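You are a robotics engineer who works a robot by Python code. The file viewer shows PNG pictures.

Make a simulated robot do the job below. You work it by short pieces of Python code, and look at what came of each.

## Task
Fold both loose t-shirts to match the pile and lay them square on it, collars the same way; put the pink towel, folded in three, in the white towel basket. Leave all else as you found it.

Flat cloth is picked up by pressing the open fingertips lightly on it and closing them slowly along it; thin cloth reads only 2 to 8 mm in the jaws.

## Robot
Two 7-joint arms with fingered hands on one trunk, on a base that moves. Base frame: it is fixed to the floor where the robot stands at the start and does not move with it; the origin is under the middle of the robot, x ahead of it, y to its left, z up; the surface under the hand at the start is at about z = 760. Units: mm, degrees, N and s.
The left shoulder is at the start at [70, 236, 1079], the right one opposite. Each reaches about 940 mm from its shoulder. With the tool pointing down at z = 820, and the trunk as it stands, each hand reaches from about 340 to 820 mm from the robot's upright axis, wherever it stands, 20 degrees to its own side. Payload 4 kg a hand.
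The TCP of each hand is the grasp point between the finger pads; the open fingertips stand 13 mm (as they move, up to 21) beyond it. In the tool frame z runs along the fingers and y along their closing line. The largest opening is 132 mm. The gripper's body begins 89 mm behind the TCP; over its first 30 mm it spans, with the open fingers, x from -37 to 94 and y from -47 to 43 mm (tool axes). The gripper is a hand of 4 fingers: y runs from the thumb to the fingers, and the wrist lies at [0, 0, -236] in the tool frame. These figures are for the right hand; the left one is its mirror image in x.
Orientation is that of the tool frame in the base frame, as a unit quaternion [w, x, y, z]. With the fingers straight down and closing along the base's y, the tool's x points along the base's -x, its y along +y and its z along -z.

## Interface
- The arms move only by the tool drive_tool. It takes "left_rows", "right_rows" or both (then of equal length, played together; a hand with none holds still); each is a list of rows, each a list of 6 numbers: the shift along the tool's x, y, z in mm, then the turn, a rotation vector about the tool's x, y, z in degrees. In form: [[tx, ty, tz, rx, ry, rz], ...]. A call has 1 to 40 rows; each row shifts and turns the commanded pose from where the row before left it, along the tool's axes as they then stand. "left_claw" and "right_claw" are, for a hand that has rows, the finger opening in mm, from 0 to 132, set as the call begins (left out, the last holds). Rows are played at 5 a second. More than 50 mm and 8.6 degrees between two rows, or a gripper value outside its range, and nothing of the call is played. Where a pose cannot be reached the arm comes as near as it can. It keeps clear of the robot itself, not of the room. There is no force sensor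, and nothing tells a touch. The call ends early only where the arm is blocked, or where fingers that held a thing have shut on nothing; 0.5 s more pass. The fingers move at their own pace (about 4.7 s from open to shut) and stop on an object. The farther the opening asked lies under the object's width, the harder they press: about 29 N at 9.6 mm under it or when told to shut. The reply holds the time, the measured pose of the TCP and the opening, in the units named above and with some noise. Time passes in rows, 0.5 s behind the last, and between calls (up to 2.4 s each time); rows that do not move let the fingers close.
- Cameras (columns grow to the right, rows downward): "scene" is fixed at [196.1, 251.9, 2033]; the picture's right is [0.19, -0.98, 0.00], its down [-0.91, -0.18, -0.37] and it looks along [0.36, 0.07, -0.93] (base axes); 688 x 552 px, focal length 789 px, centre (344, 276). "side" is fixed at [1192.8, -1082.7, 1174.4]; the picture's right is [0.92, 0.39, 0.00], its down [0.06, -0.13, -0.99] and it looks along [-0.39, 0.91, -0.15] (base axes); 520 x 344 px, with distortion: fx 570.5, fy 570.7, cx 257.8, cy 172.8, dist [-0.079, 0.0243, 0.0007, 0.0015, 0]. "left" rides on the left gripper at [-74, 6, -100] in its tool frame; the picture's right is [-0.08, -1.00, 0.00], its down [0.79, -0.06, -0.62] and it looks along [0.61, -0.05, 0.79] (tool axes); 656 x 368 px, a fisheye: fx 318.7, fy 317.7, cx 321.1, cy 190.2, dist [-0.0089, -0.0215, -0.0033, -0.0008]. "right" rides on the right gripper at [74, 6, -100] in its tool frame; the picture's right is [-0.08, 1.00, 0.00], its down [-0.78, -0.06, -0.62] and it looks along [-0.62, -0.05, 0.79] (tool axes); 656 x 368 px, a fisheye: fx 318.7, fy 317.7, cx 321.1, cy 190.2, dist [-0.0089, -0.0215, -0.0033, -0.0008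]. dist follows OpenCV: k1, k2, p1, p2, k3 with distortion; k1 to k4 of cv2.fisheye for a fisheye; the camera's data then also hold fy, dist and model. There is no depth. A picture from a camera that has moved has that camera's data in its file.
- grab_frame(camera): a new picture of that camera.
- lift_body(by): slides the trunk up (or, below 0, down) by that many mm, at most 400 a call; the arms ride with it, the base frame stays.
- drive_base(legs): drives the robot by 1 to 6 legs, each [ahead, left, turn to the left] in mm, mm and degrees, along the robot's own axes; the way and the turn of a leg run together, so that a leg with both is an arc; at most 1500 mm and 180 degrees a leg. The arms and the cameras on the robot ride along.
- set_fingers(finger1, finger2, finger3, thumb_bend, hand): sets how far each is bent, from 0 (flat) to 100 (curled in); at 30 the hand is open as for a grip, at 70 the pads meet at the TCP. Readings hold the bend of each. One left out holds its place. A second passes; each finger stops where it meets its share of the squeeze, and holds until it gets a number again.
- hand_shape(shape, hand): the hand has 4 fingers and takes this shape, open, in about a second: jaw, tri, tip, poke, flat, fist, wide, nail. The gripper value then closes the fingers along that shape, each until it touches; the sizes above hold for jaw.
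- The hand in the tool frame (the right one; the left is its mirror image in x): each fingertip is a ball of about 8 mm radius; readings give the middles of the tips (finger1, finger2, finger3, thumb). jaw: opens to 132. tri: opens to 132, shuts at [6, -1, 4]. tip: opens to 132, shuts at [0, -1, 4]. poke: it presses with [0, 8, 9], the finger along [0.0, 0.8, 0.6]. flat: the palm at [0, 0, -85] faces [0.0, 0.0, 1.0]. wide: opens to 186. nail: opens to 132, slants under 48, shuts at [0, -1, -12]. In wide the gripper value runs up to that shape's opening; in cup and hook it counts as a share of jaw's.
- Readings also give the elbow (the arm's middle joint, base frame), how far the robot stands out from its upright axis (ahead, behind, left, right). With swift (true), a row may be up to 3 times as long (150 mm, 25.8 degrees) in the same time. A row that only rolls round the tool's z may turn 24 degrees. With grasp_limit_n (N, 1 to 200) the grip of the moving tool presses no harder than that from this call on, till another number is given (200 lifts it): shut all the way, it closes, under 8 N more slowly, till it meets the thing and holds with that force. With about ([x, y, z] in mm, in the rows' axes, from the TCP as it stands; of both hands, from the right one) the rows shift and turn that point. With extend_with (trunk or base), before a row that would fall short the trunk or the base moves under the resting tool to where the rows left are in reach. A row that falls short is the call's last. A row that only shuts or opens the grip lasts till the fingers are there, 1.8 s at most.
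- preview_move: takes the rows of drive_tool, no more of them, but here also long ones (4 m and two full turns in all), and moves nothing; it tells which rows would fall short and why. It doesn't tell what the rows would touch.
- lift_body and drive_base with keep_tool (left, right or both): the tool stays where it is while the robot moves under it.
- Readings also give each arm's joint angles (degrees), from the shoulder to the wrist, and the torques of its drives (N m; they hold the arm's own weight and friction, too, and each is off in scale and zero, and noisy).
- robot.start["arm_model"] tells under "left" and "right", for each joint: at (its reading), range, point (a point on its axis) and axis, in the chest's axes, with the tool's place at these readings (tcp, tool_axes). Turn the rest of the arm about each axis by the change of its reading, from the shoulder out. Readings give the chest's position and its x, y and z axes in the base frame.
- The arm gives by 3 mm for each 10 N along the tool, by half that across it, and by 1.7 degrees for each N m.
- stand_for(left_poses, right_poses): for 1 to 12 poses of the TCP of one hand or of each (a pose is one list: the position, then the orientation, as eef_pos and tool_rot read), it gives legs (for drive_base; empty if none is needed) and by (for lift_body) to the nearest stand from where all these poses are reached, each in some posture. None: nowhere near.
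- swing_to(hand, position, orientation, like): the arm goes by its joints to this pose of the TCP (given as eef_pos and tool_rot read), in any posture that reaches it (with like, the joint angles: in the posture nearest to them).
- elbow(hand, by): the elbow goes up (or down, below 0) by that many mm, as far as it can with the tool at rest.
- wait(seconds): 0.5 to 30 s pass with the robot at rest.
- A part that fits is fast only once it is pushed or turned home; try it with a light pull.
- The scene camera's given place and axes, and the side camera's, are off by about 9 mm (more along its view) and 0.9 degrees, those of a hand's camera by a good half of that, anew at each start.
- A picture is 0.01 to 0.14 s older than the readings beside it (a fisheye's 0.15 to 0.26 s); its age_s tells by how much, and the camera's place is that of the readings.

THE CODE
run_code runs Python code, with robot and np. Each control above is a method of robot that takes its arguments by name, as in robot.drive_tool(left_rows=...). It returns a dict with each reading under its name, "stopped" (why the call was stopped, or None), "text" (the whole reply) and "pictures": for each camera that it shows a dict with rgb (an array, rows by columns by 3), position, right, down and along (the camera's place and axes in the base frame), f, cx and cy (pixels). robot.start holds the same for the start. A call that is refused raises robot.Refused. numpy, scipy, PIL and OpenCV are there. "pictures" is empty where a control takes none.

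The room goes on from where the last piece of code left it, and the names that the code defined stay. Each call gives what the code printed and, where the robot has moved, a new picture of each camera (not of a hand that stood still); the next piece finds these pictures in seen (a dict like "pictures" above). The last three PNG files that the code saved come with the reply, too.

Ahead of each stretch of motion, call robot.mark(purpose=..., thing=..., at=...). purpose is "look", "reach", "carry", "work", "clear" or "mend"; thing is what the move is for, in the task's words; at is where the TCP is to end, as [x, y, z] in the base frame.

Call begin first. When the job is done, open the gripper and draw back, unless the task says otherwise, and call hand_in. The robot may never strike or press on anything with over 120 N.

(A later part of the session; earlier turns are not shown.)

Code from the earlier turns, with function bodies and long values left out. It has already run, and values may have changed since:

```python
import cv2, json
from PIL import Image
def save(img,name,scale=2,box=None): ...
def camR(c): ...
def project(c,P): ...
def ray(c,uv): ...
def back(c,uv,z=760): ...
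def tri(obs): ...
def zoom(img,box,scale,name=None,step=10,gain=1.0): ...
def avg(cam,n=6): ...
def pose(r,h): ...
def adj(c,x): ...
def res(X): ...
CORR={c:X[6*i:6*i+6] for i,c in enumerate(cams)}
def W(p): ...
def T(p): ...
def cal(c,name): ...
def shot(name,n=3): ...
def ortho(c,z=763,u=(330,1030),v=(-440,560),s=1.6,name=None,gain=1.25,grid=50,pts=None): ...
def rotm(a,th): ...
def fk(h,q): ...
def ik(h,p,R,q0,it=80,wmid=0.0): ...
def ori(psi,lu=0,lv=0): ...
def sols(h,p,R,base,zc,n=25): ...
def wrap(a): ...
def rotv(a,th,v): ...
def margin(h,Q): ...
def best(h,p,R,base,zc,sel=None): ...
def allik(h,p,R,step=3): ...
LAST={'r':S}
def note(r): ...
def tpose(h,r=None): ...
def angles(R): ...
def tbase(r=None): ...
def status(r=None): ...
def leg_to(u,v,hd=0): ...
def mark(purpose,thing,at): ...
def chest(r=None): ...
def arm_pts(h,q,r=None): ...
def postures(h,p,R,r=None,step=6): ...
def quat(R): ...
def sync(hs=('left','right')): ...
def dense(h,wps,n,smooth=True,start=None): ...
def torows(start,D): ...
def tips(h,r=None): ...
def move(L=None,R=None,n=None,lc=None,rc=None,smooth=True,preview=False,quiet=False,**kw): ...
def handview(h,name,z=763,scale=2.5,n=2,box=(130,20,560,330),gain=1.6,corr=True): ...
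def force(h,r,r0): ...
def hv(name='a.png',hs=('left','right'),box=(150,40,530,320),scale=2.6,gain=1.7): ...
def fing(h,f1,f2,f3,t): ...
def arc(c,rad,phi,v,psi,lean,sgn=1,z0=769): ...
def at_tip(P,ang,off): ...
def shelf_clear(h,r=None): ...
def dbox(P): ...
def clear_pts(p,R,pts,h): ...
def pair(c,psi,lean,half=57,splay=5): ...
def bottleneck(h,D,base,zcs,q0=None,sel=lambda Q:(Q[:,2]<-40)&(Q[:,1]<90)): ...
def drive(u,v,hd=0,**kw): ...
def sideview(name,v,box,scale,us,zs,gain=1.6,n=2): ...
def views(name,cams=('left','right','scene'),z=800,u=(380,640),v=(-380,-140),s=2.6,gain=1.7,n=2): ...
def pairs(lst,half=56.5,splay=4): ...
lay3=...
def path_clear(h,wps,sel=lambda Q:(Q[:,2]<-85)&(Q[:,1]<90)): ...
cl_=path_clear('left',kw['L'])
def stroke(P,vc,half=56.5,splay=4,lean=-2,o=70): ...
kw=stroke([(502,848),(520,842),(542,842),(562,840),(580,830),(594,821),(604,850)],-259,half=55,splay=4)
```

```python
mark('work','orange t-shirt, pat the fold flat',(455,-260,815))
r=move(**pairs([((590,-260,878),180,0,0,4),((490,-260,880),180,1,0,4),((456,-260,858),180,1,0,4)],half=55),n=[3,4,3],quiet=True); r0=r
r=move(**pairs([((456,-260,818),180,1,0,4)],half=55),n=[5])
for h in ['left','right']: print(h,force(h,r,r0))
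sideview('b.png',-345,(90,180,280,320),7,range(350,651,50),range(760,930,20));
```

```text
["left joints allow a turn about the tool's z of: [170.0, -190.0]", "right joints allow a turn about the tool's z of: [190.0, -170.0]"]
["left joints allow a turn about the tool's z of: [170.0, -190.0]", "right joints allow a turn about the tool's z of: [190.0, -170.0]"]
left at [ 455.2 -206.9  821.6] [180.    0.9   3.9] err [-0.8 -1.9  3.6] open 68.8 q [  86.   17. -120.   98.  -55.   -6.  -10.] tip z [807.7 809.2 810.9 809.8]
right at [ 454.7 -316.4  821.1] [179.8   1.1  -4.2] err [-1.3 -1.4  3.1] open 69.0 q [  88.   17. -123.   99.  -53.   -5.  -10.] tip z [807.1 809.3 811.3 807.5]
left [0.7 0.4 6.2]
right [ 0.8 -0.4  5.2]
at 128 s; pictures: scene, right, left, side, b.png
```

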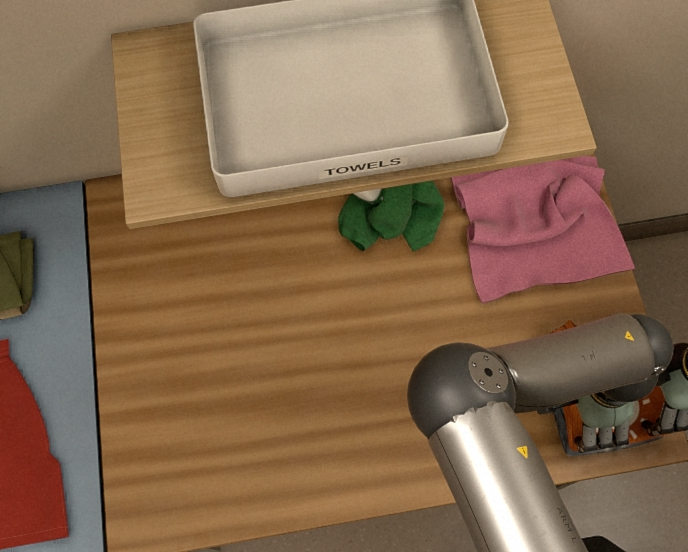

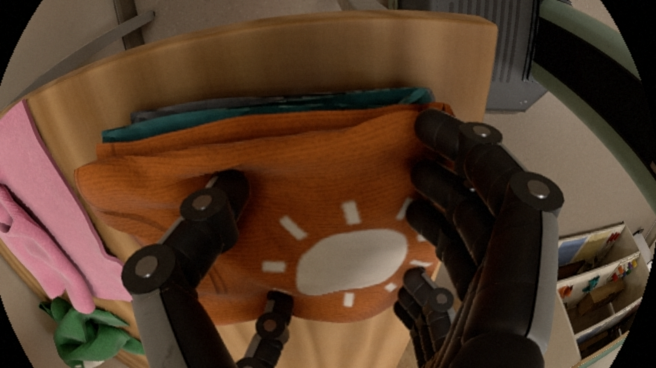

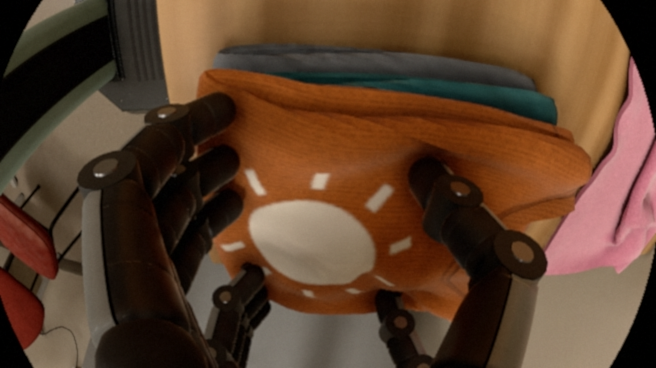

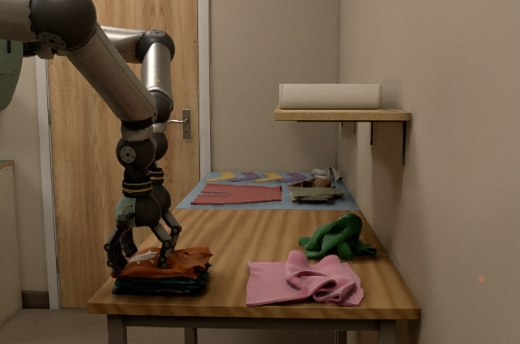

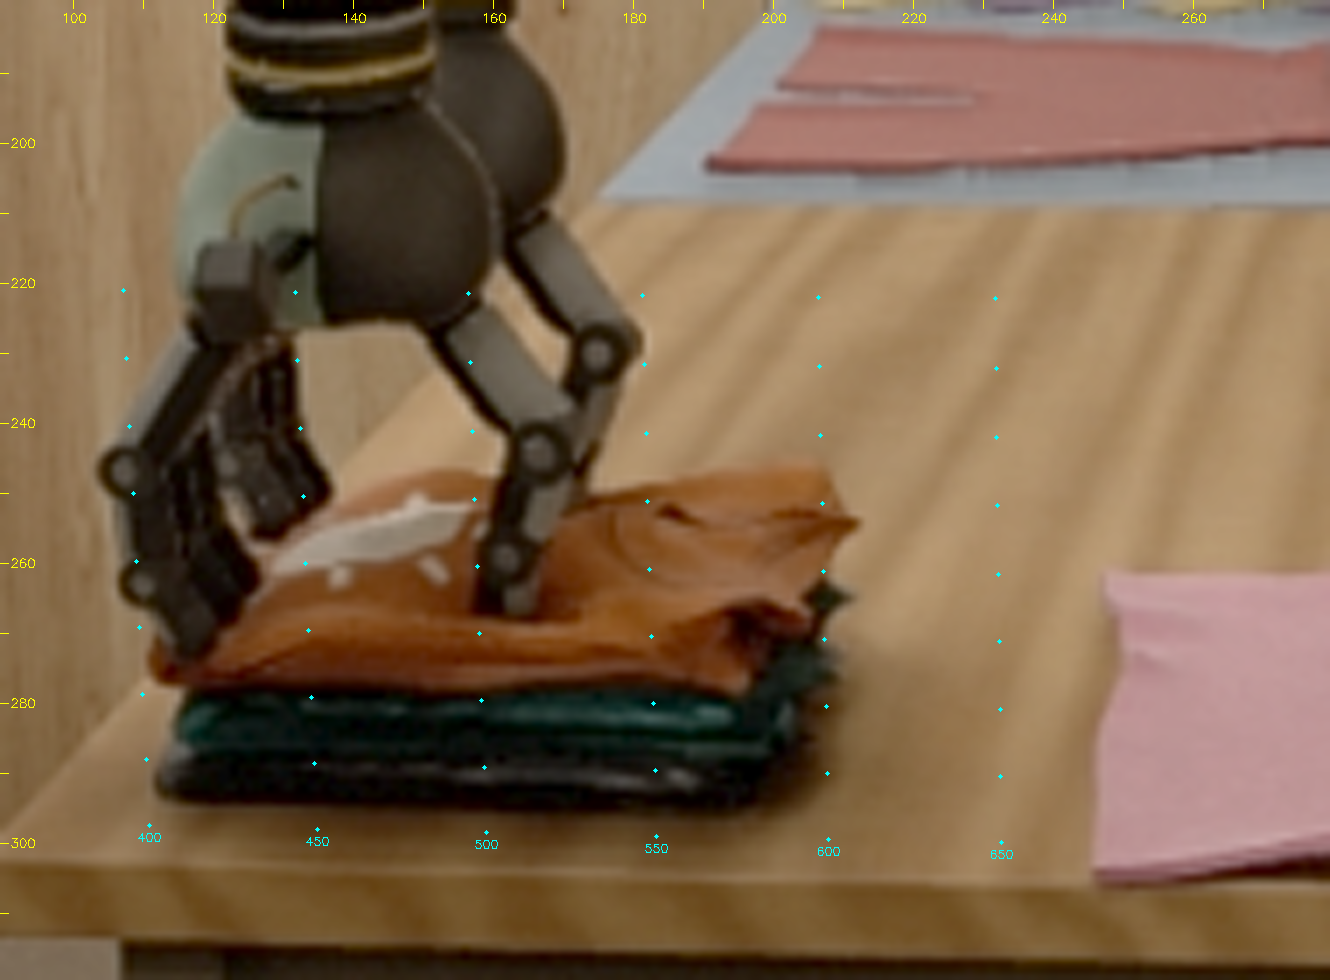

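```python
mark('clear','orange t-shirt',(520,-260,910))
r=move(L=[(456,-205,855,180,0,4),(490,-160,900,180,-14,3),(560,-110,910,180,-32,0)],R=[(456,-315,855,180,0,-4),(490,-350,900,180,-14,-3),(560,-395,910,180,-32,0)],n=[3,4,4],quiet=True)
sideview('b.png',-345,(90,180,280,320),7,range(350,651,50),range(760,930,20));
mark('reach','green t-shirt',(620,160,880))
drive(40,20)
views('a.png',cams=('scene',),z=820,u=(360,640),s=3.5,gain=1.3)
```

```text
["left joints allow a turn about the tool's z of: [170.0, -200.0]", "right joints allow a turn about the tool's z of: [200.0, -170.0]"]
t 133.0 base [40.9 16.3 -0.1] chest z 1320.5
left [595.1 166.5 910.9] [179.9 -31.8  -0.1] open 69.9 q [  97.6   30.3 -126.3  115.   -51.4  -38.5  -12. ] elbow [ 423.   407.1 1344.1]
right [ 594.1 -119.8  910.9] [179.6 -32.    0.2] open 69.7 q [  97.6   28.3 -126.2  114.5  -52.1  -38.6   -9.8] elbow [ 425.6 -360.4 1343.9]
at 133 s; pictures: scene, right, left, side, b.png, a.png
```

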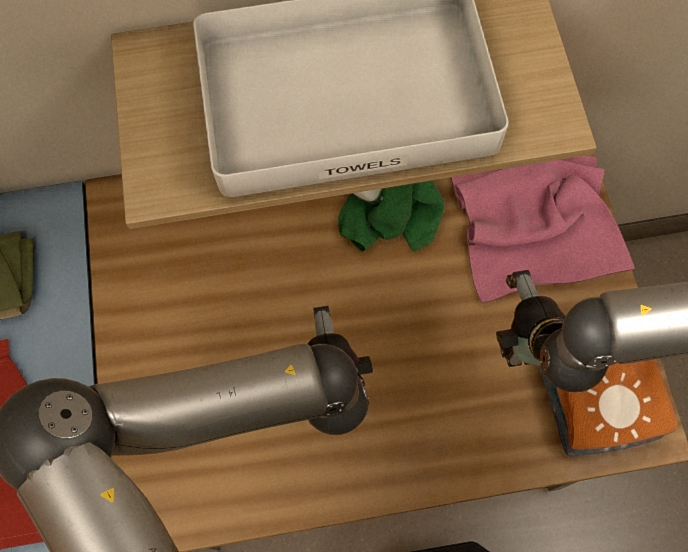

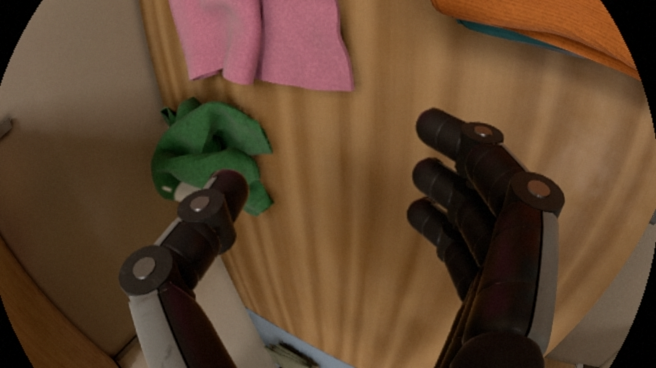

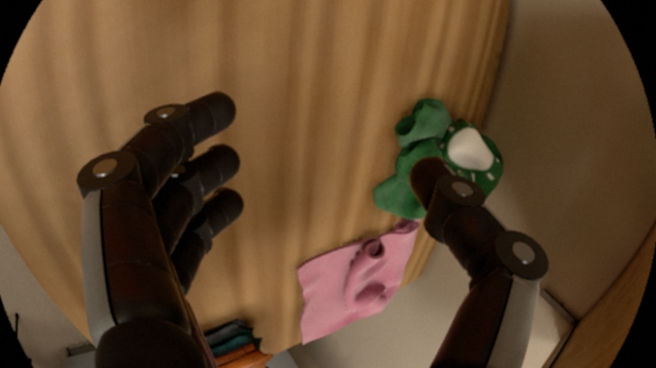

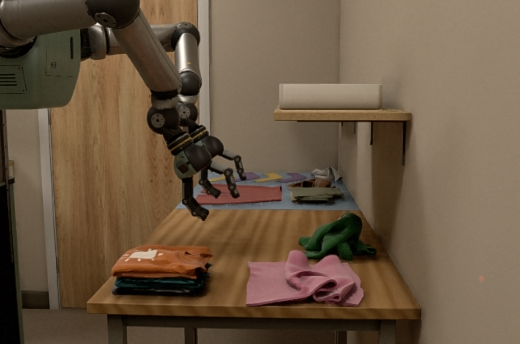

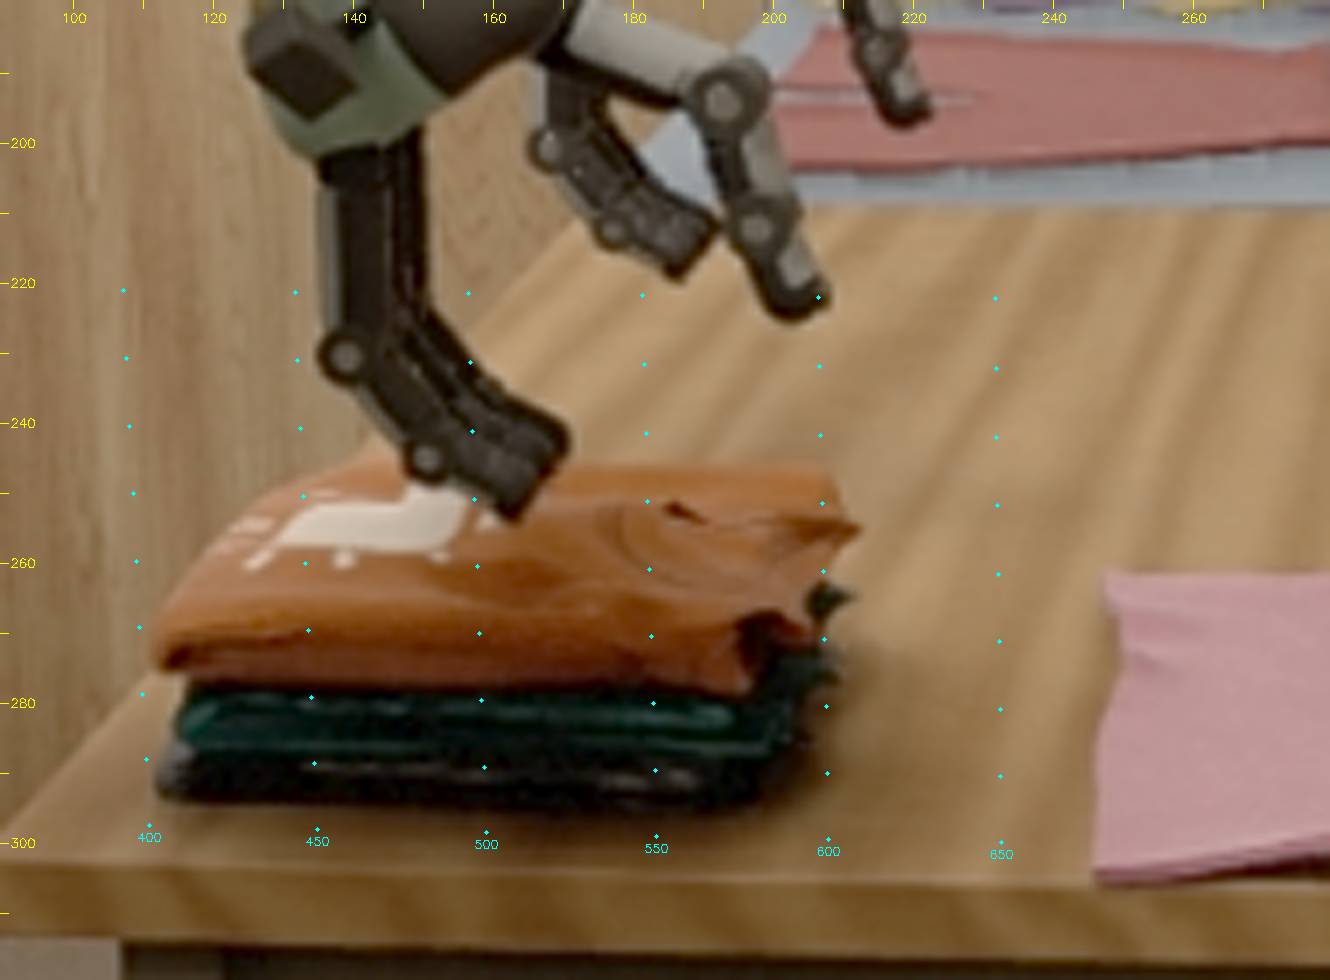

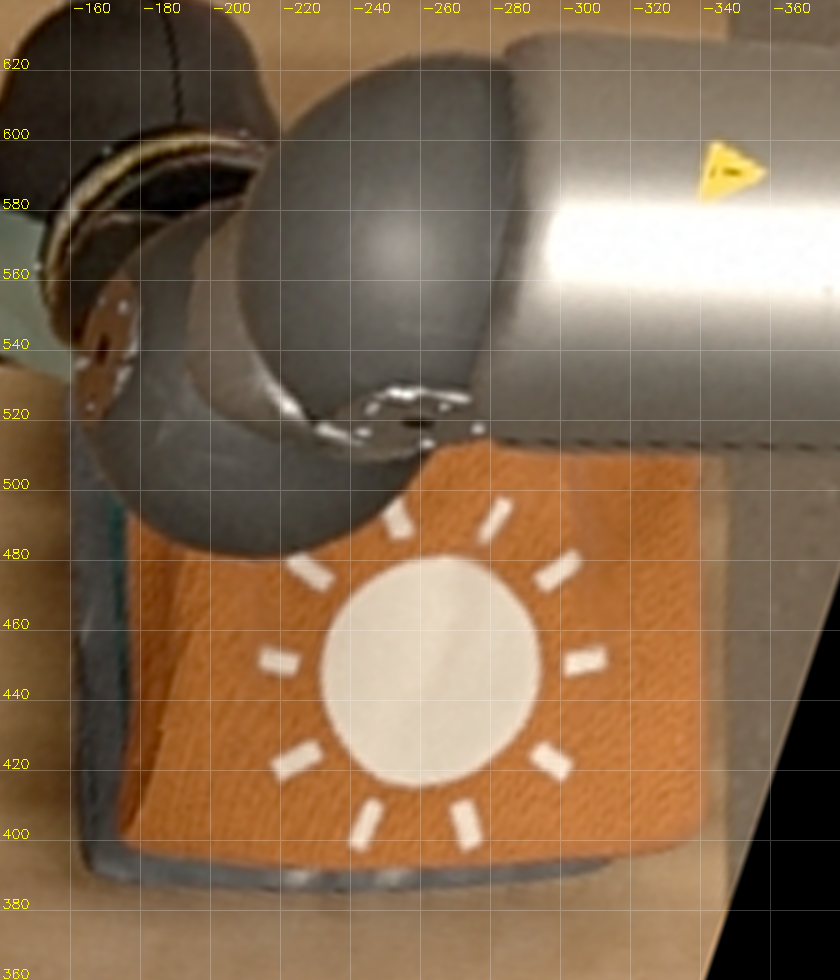

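```python
GL=shot('left',6); GR=shot('right',6)
a=zoom(GL['rgb'],(360,85,520,235),6,gain=2.0); b=zoom(GR['rgb'],(135,80,295,230),6,gain=2.0)
Image.fromarray(np.hstack([a,b])).save('a.png')
GS=shot('scene',8); zoom(GS['rgb'],(330,170,455,260),11,'b.png',gain=1.9)
GD=shot('side',8); zoom(GD['rgb'],(290,205,385,268),14,'c.png',gain=2.2)
```

```text
at 133 s; pictures: a.png, b.png, c.png
```

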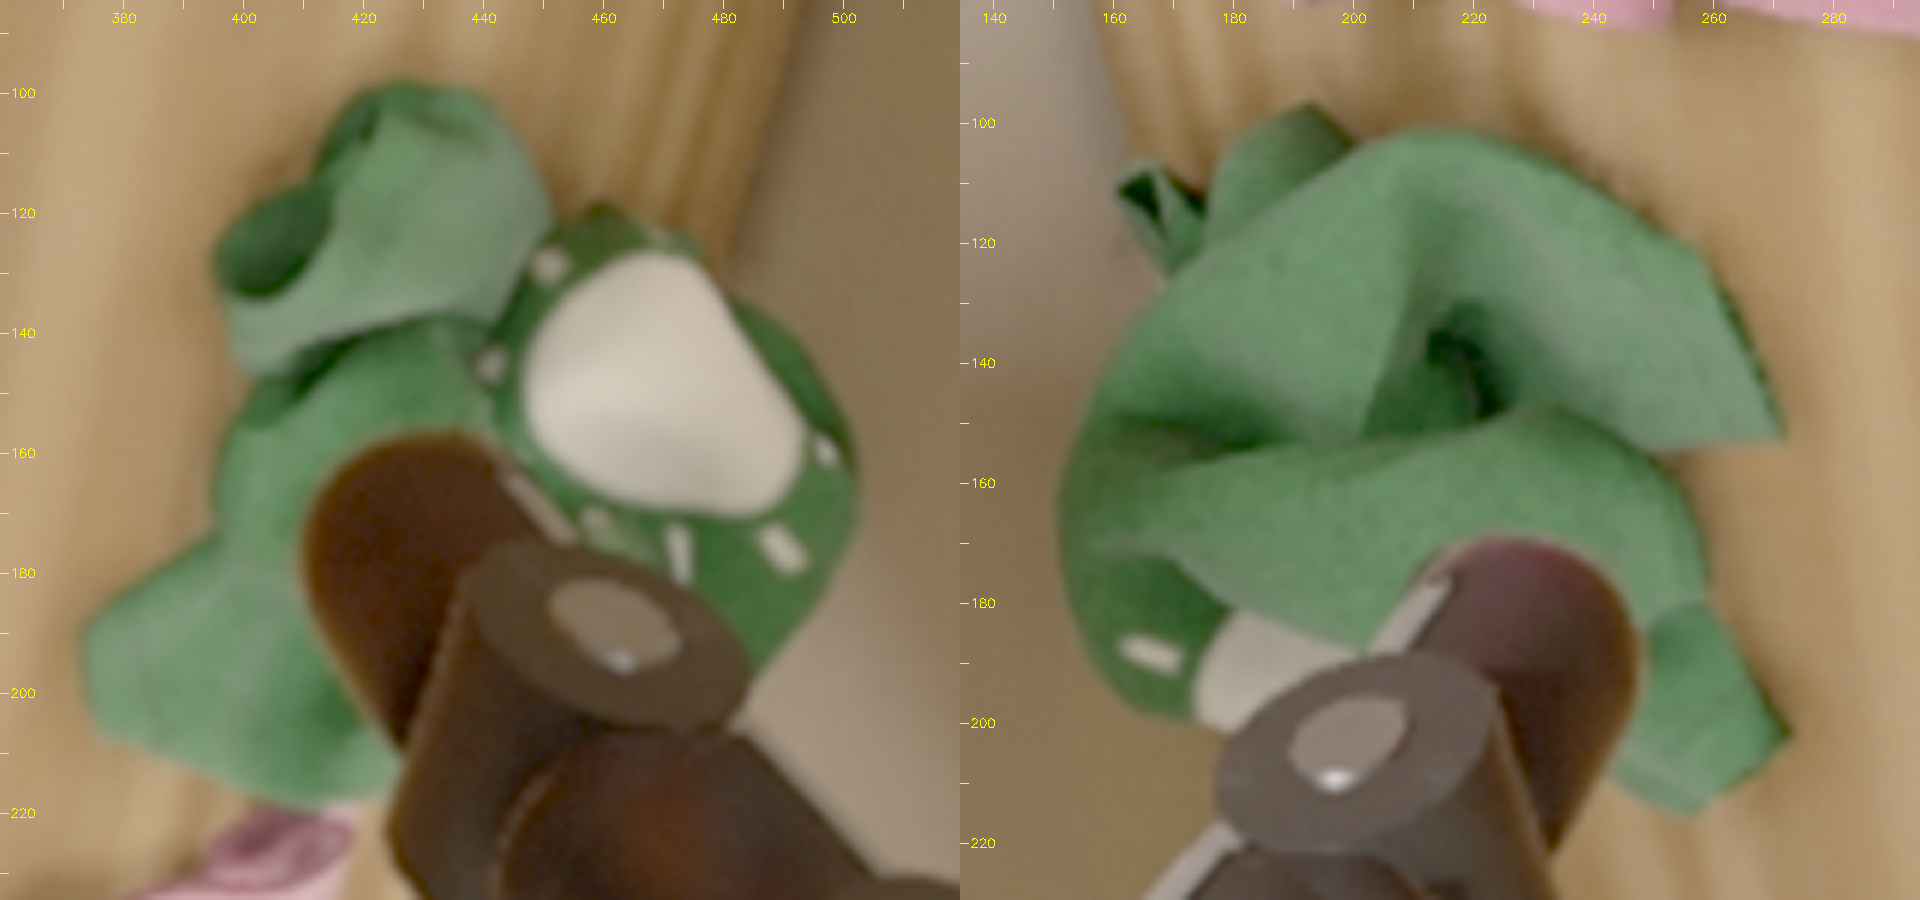

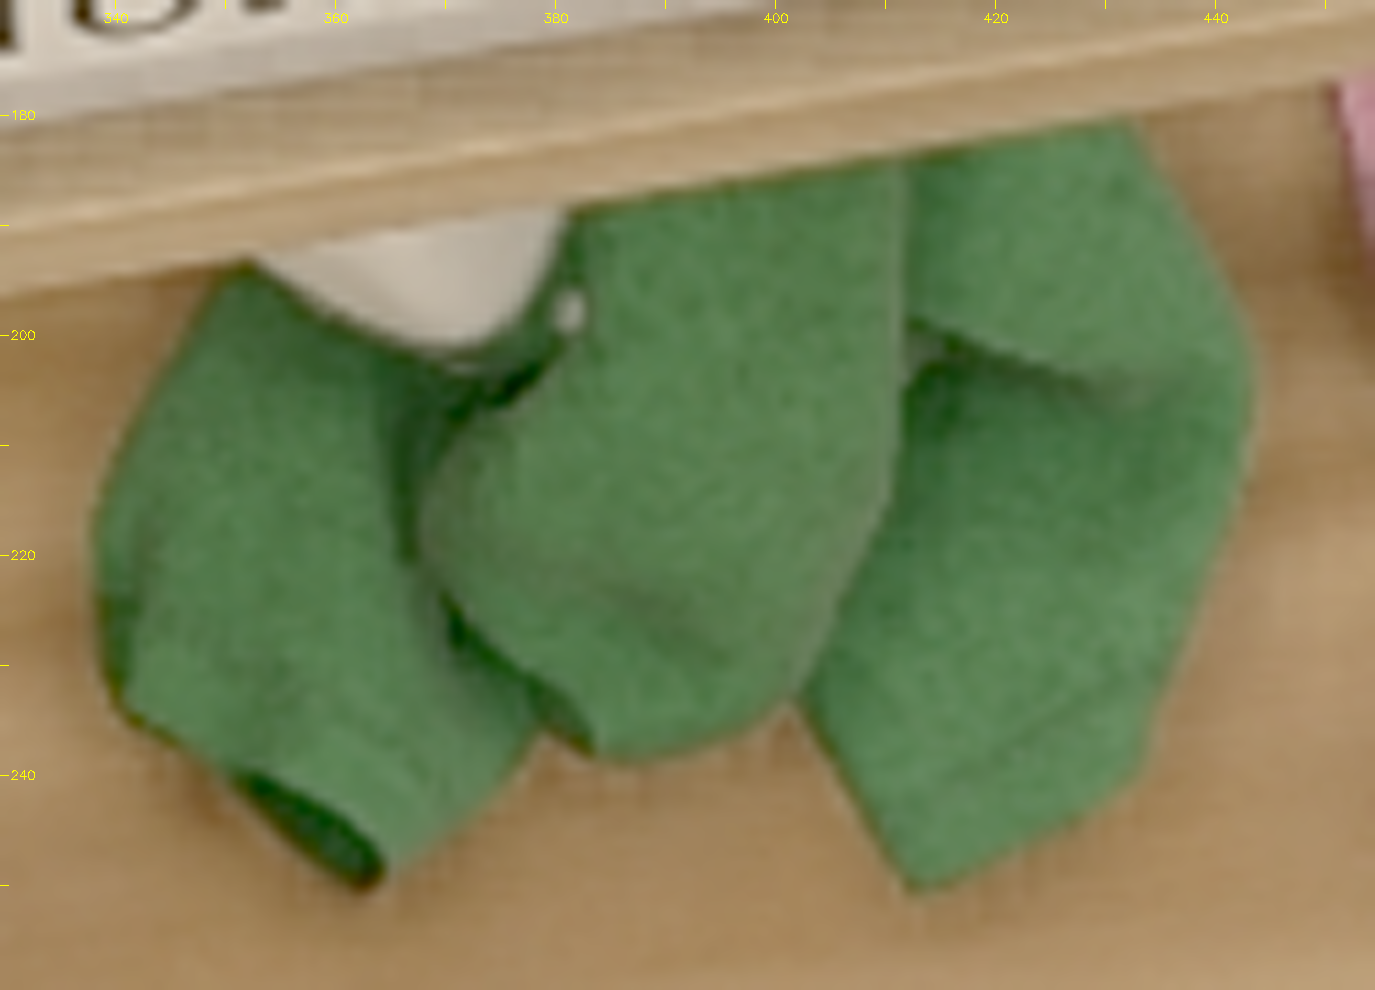

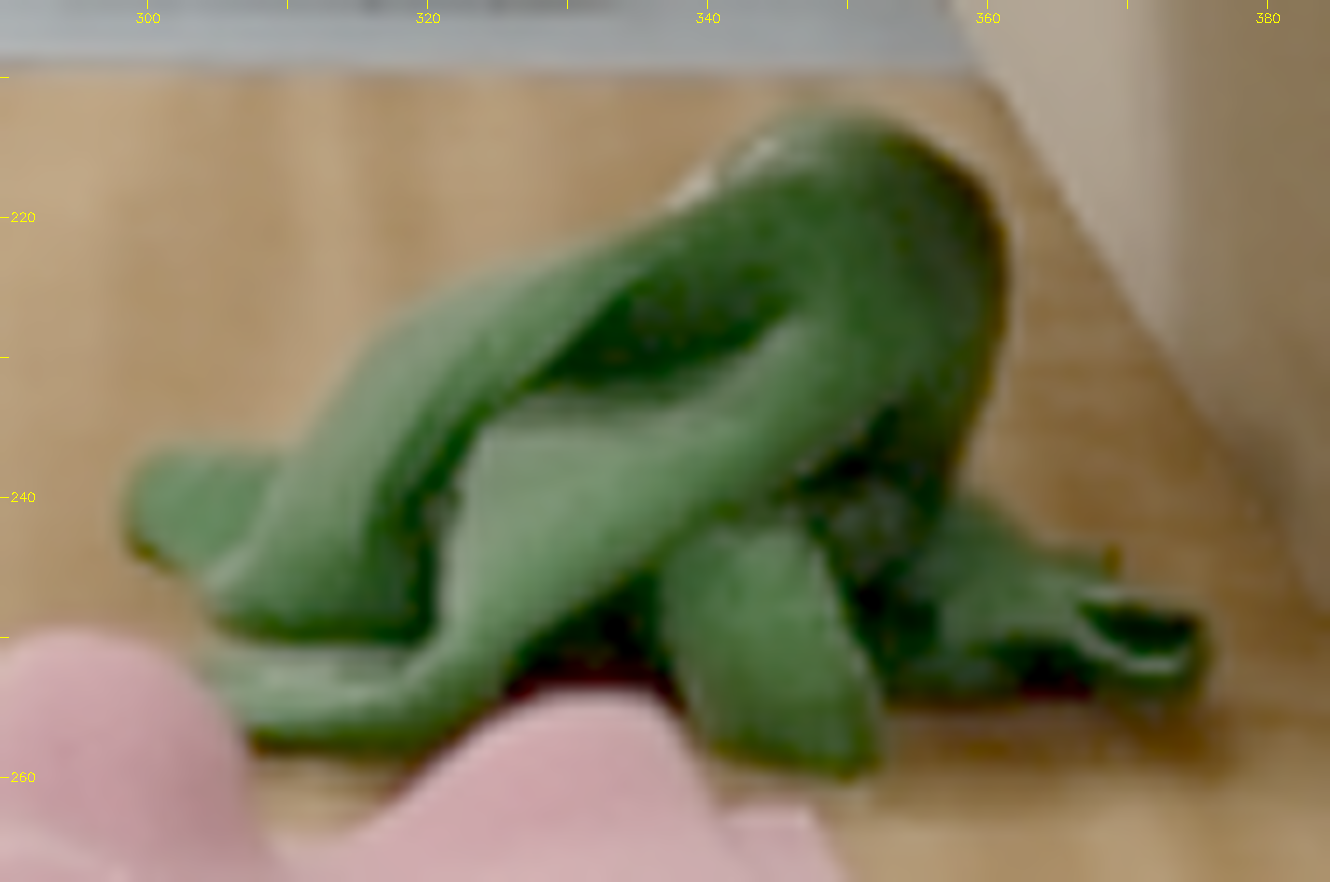

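```python
def t3(*obs):
    P,e=tri(list(obs)); return T(P),np.round(e,1)
print('tube tip',t3((GS,(363.5,249.5)),(GL,(395.5,126)),(GR,(273,207))))
print('tube top',t3((GS,(357,242)),(GL,(407,133))))
print('tube left end',t3((GS,(350,239.5)),(GL,(414,114))))
print('left corner',t3((GS,(340,234)),(GL,(424,99))))
print('right lobe corner',t3((GS,(412.5,250.5)),(GL,(373,189)),(GR,(272,152))))
print('side tube',T(tri([(GS,(363.5,249.5)),(GD,(298.5,241))])[0]))
selU=lambda Q:(Q[:,2]<-60)&(Q[:,1]<90)
for base in [(60,16,0),(100,16,0),(130,16,0)]:
    print(base,[best('left',p,ori(*a),base,1320,selU) for p,a in [((810,72,772),(270,-35,0)),((700,110,850),(250,-35,0)),((600,100,1250),(270,-35,0))]])
```

```text
tube tip (array([790.1,  78.8, 768.2]), array([9. , 6.9, 6. ]))
tube top (array([802.3,  79.5, 780.7]), array([0.3, 0.3]))
tube left end (array([816.4,  93.6, 770.6]), array([5., 5.]))
left corner (array([830.5, 110. , 769.3]), array([6.2, 6.2]))
right lobe corner (array([776.8,  -8.8, 762.9]), array([4.5, 5.4, 5.7]))
side tube [790.6  70.  771.8]
(60, 16, 0) [(28, [54, 5, -74, 41, -26, -38, 0], [415, 253, 1124]), (39, [43, 26, -61, 88, -45, -61, -6], [361, 380, 1096]), (22, [148, 21, -120, 121, -62, 8, 96], [319, 351, 1593])]
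(100, 16, 0) [(35, [53, 12, -79, 56, -28, -44, 9], [447, 295, 1117]), (37, [39, 29, -60, 96, -47, -66, -3], [380, 393, 1084]), (16, [150, 22, -116, 128, -63, 9, 102], [345, 358, 1601])]
(130, 16, 0) [(39, [51, 16, -80, 65, -29, -48, 12], [467, 317, 1110]), (34, [38, 31, -62, 101, -50, -68, 3], [403, 404, 1084]), (11, [159, 20, -121, 133, -56, 11, 108], [335, 344, 1627])]
at 133 s; pictures: none, as the robot has not moved
```

```python
mark('reach','green t-shirt, open end',(818,76,775))
drive(85,16)
r=fing('left',100,59,100,59)
A=(240,-30.3,17.5)
kw=dict(L=[(690,135,880,210,-31,9),(775,98,835)+A,(806,83,812)+A],n=[5,6,3])
move(**kw,preview=True); print(path_clear('left',kw['L'],selU))
r=move(**kw); print(shelf_clear('left'),tips('left'))
cl,_=handview('left','a.png',z=765,n=3,scale=3.2,box=(150,0,520,300),gain=2.0)
```

```text
t 134.6 base [82.7 18.8 -0.2] chest z 1320.4
left [639.6 166.4 910.5] [179.9 -31.8  -0.1] open 69.9 q [  97.7   30.3 -126.3  115.1  -51.4  -38.6  -11.9] elbow [ 466.6  407.4 1344. ]
right [ 638.7 -119.9  910.1] [179.7 -32.    0.2] open 69.7 q [  97.6   28.3 -126.2  114.6  -52.1  -38.7   -9.7] elbow [ 470.8 -359.7 1343.9]
left open 22.0 [77.0, 59.0, 77.0, 58.0] [[-22.9, -2.5, -8.3], [0.3, 26.0, 5.3], [22.8, -1.5, -8.4], [-0.1, -27.7, 3.3]]
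left rows 14 max step 18.2 7.4
every row is in reach
[104.4, 53.6, 39.1]
["left joints allow a turn about the tool's z of: [210.0, -280.0]"]
left at [805.6  83.4 812.7] [-120.   -30.3   17.2] err [-0.4  0.4  0.7] open 31.4 q [  74.   20. -110.   65.  -26.  -13.   12.] tip z [827.9 800.4 854.4 807.4]
40.6 [[778.8 124.1 835.9]
 [795.5  59.2 808.4]
 [811.3 105.2 862.4]
 [813.8 100.9 815.4]]
at 139 s; pictures: scene, right, left, side, a.png
```

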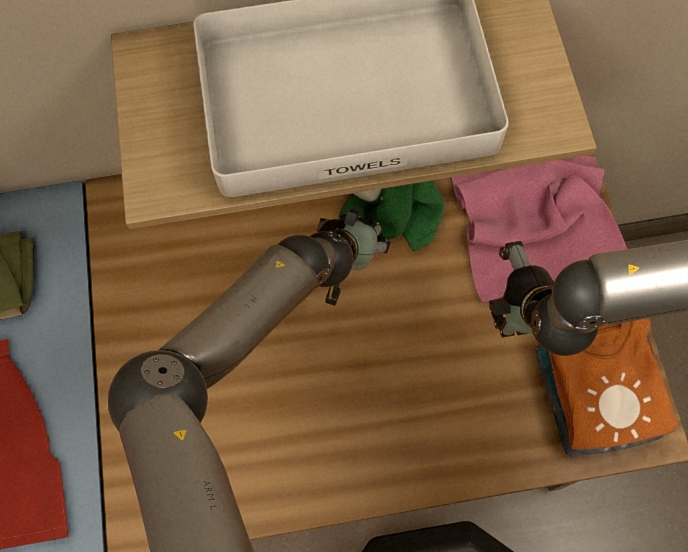

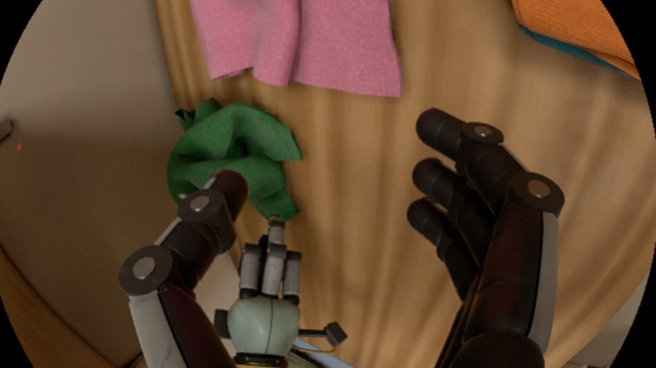

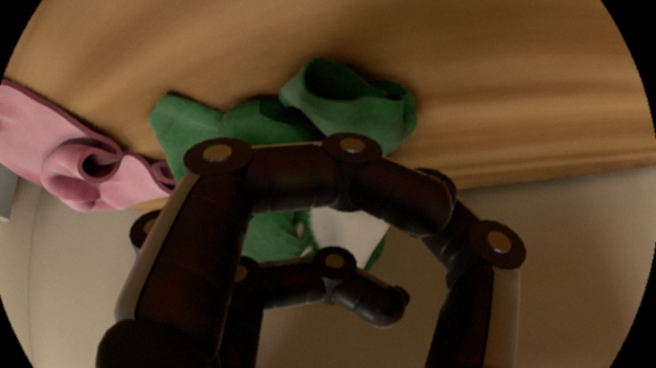

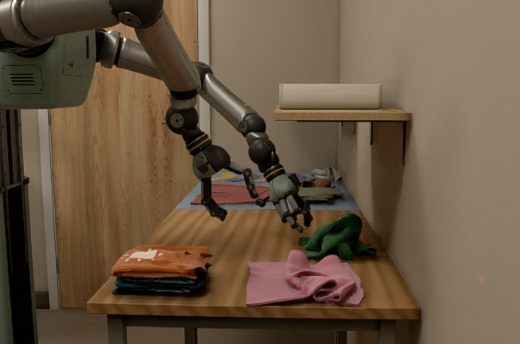

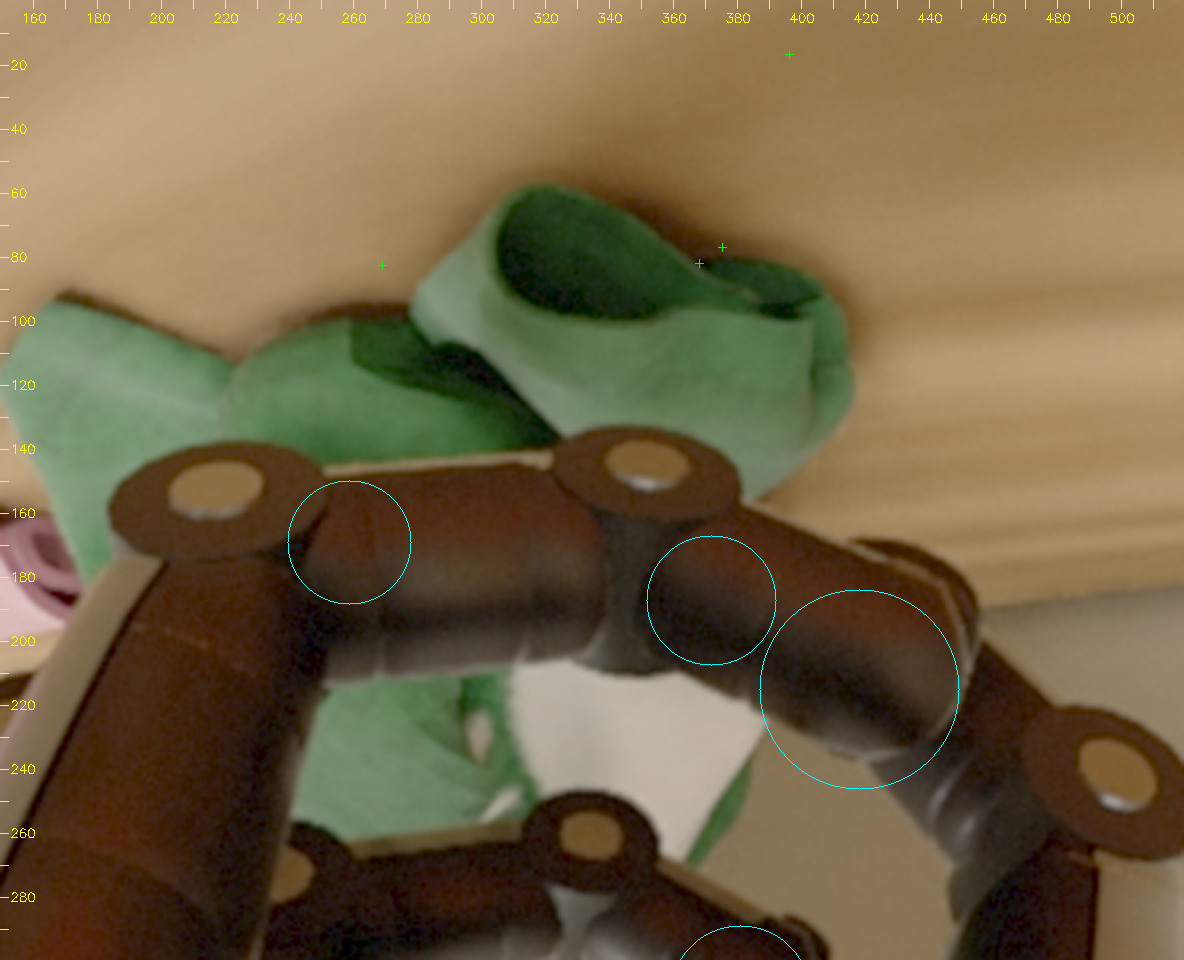

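```python
r=LAST['r']; print(r['left_bend'],r['left_fingertips'])
print('tube tip',t3((GS,(363.5,249.5)),(cl,(316,58))))
print('tube top',t3((GS,(357,242)),(cl,(340,99))))
print('left corner',t3((GS,(340,234)),(cl,(403,99))))
print('right side',t3((GS,(378,236)),(cl,(278,95))))
print('right lobe corner',t3((GS,(412.5,250.5)),(cl,(168,92))))
```

```text
[100.0, 59.0, 100.0, 60.0] [[-22.6, -22.0, -43.8], [0.3, 26.0, 5.3], [23.4, -22.0, -44.2], [0.2, -19.3, -3.1]]
tube tip (array([805.1,  72. , 745. ]), array([5.5, 5.5]))
tube top (array([808.7,  83.3, 772.1]), array([5.4, 5.4]))
left corner (array([828.9, 108.9, 767.1]), array([4.3, 4.3]))
right side (array([823.3,  40.6, 748.2]), array([3.1, 3.1]))
right lobe corner (array([785.5, -14.9, 748.4]), array([2.4, 2.4]))
at 139 s; pictures: none, as the robot has not moved
```

```python
raw=avg('left',1)
for uv in [(316,58),(168,92),(278,95)]: print(T(back(cl,uv,763)),T(back(raw,uv,763)))
for uv in [(363.5,249.5),(412.5,250.5),(378,236)]: print(T(back(GS,uv,763)))
print(T(cl['position']),tpose('left')[0])
GR2=shot('right',2)
print('left tips seen by right cam',project(GR2,W(tips('left'))))
print('pink corner',T(back(GR2,(402,96.5),767)),T(back(GS,(482.4,302.2),767)))
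print('green corner',T(back(GR2,(302,159),763)),T(back(GR2,(299,211),768)))
r=note(robot.set_fingers(thumb_bend=57,hand='left')); print(r['left_bend'],r['left_fingertips'])
```

```text
[791.5  85.7 763. ] [790.4  85.2 763. ]
[776.2   5.8 763. ] [776.1   4.9 763. ]
[808.7  55.3 763. ] [807.8  55.  763. ]
[793.8  69.4 763. ]
[777.2 -13.3 763. ]
[814.4  40.1 763. ]
[700.5 136.5 853.4] [805.6  83.4 812.7]
left tips seen by right cam [[276.4 274.7]
 [269.7 221.4]
 [241.  269.6]
 [261.8 242.8]]
pink corner [ 655.2 -104.5  767. ] [ 663.3 -109.   767. ]
green corner [768.9 -10.7 763. ] [781.6  68.8 768. ]
[100.0, 59.0, 100.0, 44.0] [[-22.6, -22.0, -43.8], [0.3, 26.0, 5.3], [23.4, -22.0, -44.2], [-0.2, -24.1, -1.8]]
at 140 s; pictures: scene, side
```

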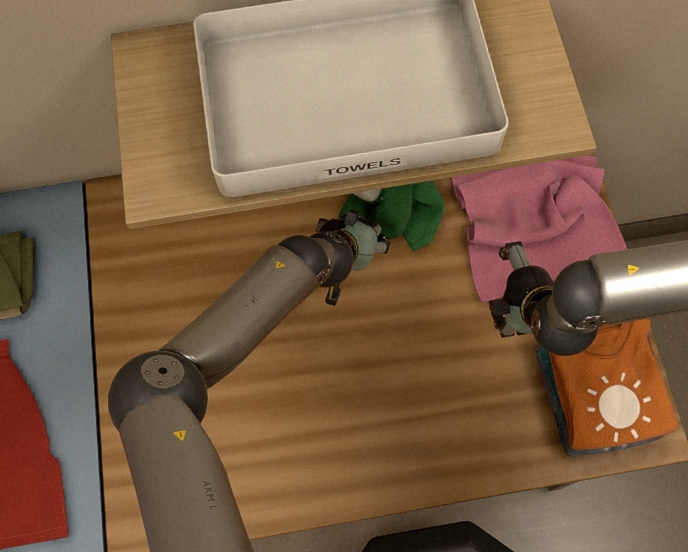

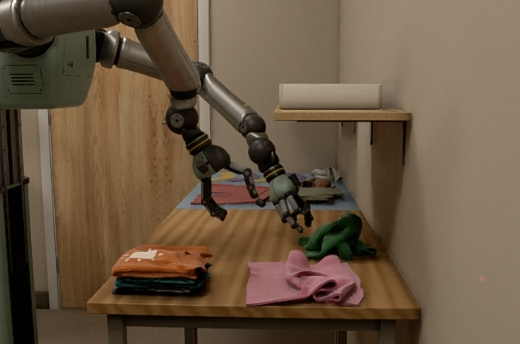

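```python
def overlay(c,P,box,scale,gain=1.6):
    im=zoom(c['rgb'],box,scale,None,gain=gain)
    for p in P:
        q=(project(c,W(p))-box[:2]+.5)*scale; cv2.circle(im,tuple(q.astype(int)),5,(0,255,255),1)
    return im
p,R=tpose('left'); PT=list(tips('left'))+[p+R@[-74,6,-100],p+R@[0,0,-236]]
sc=shot('scene',3); sd=shot('side',3); cr=shot('right',2)
Image.fromarray(np.hstack([overlay(sc,PT,(290,200,410,320),6),overlay(sd,PT,(230,130,350,250),6)])).save('a.png')
Image.fromarray(overlay(cr,PT,(200,190,370,368),5)).save('b.png')
print(LAST['r']['left_bend'],LAST['r']['left_fingertips'])
```

```text
[100.0, 59.0, 100.0, 44.0] [[-22.6, -22.0, -43.8], [0.3, 26.0, 5.3], [23.4, -22.0, -44.2], [-0.2, -24.1, -1.8]]
at 140 s; pictures: a.png, b.png
```

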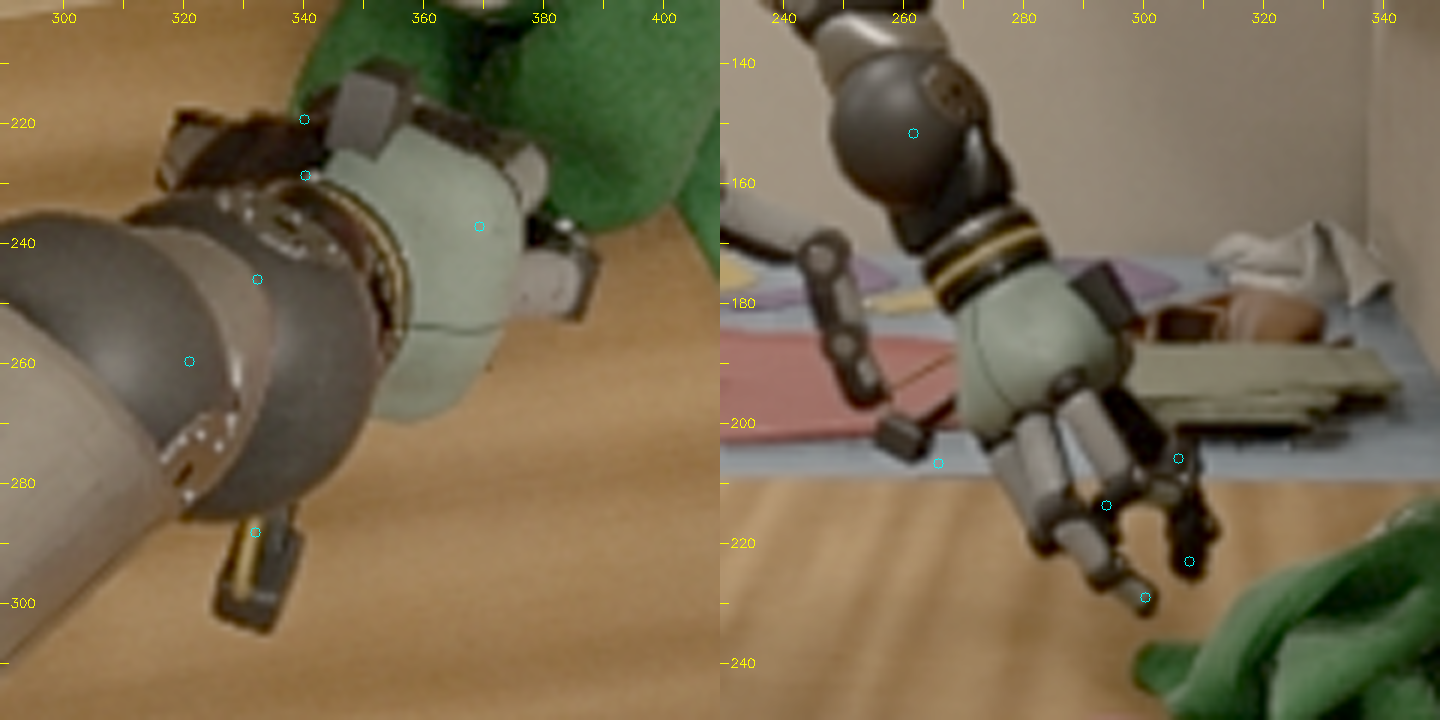

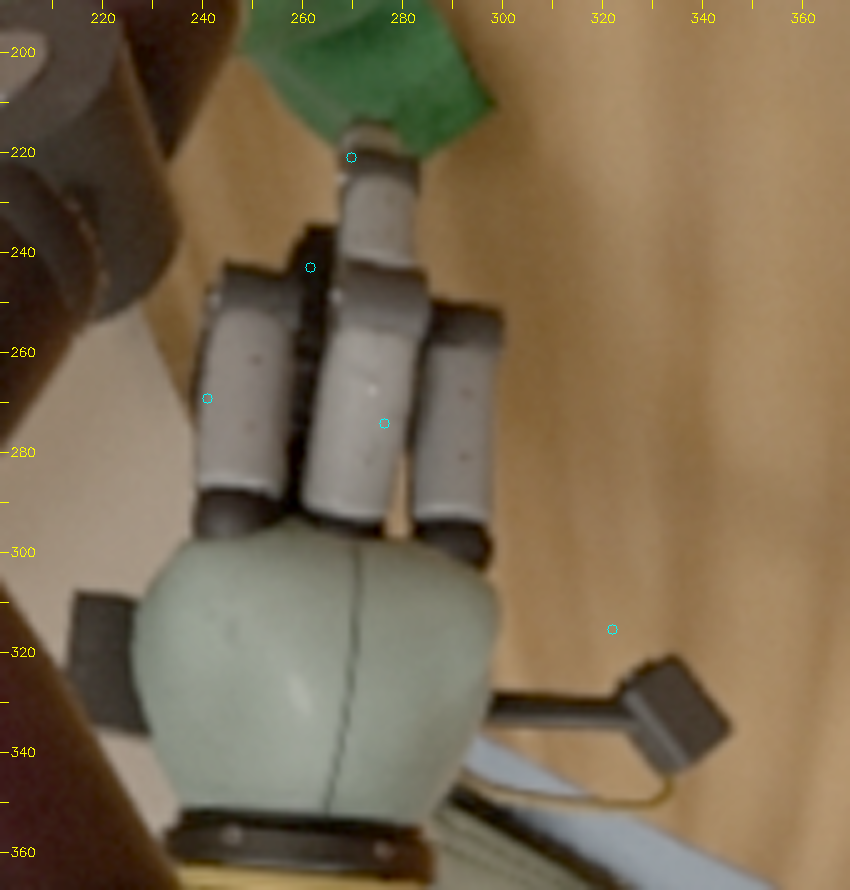

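```python
cl=shot('left',2)
PT=[T(back(GS,uv,z)) for uv,z in [((363.5,249.5),765),((412.5,250.5),763),((378,236),765),((340,234),770),((433,240),765),((482.4,302.2),767)]]+[(1016,v,760) for v in range(-100,500,50)]
Image.fromarray(overlay(cl,PT,(0,0,656,368),2.8,gain=1.9)).save('a.png')
print(project(cl,W(PT[:5])))
```

```text
[[285.   74.1]
 [149.6 103.9]
 [259.2 110.2]
 [385.1 104. ]
 [132.5 131. ]]
at 140 s; pictures: a.png
```

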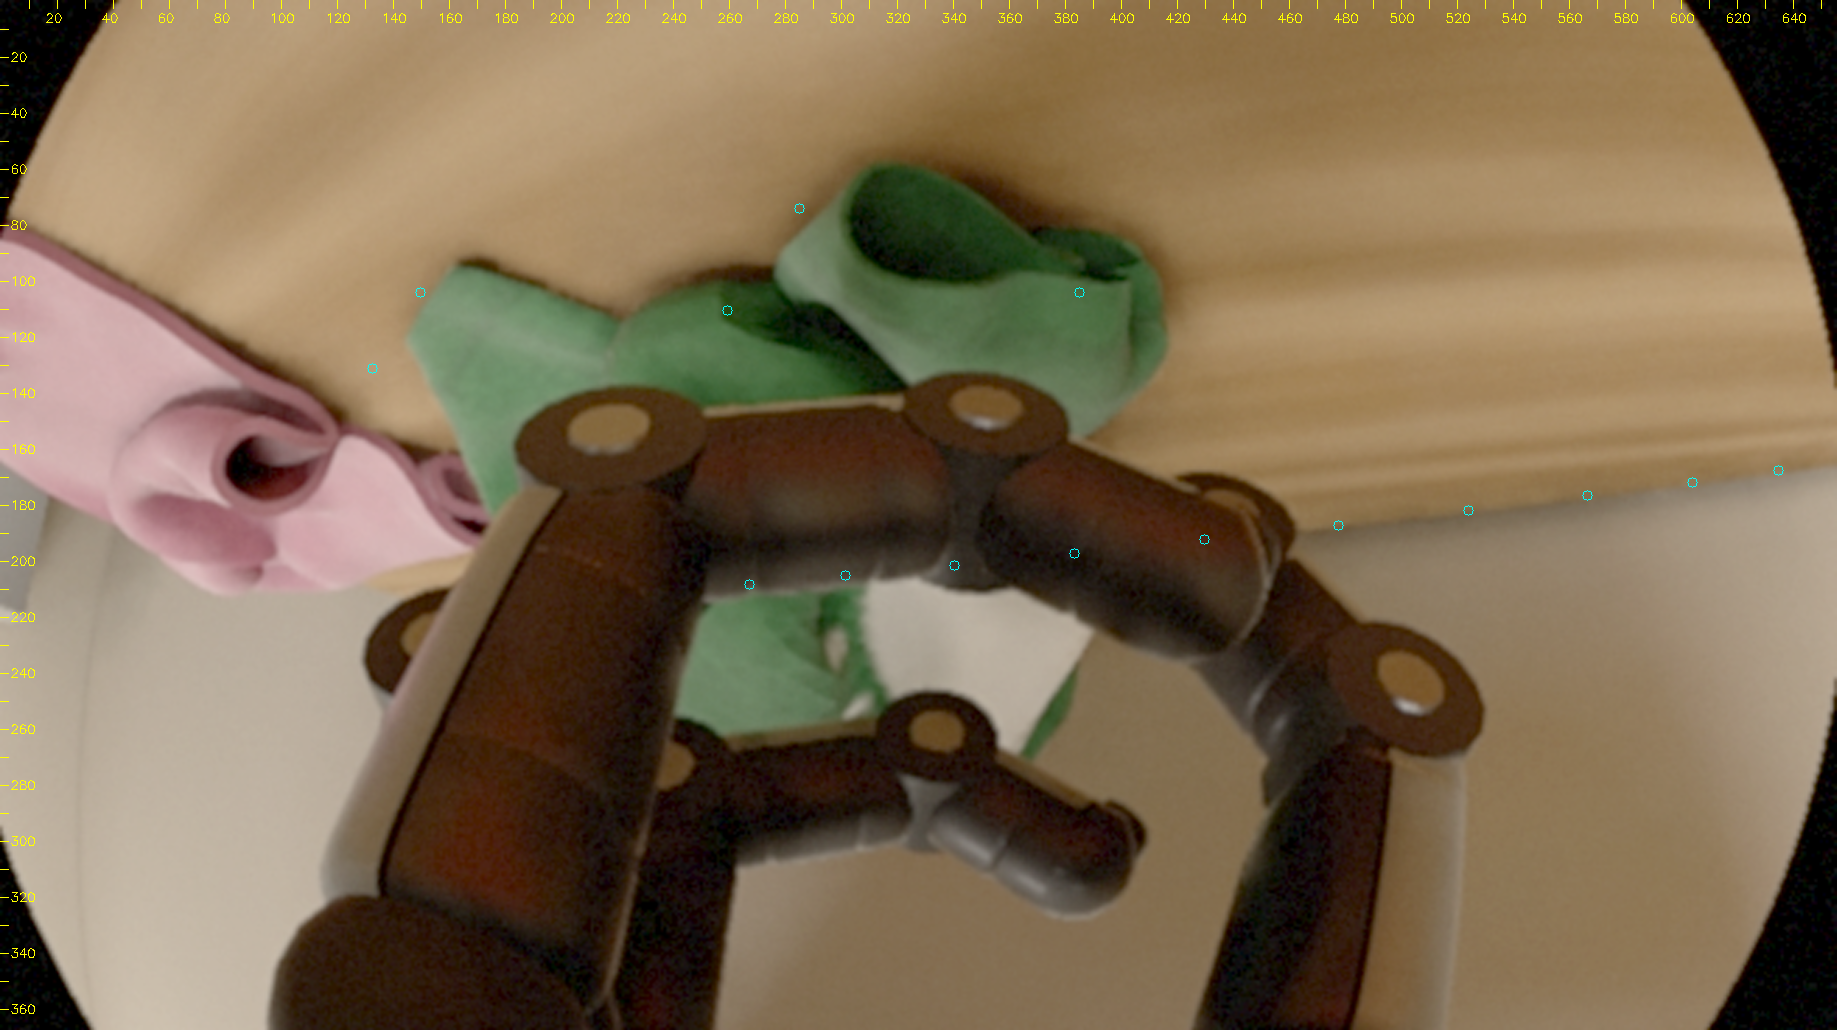

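```python
for uv in [(5,82),(50,105),(95,133),(120,150)]: print(T(back(cl,uv,761)))
sc=shot('scene',4)
Image.fromarray(np.hstack([ortho(c,z=763,u=(700,900),v=(-160,140),s=3,gain=1.8,grid=20) for c in (cl,sc)])).save('a.png')
print(CORR['left'],LAST['r']['robot x, y, heading'],LAST['r']['chest position'])
```

```text
[682.8 -84.2 761. ]
[728.5 -82.9 761. ]
[775.8 -93.2 761. ]
[ 807.  -104.4  761. ]
[ 0.4  0.8 -0.4 -0.   0.  -0.6] [71.2, 45.7, 19.7] [77.4, 47.8, 1321.2]
at 140 s; pictures: a.png
```

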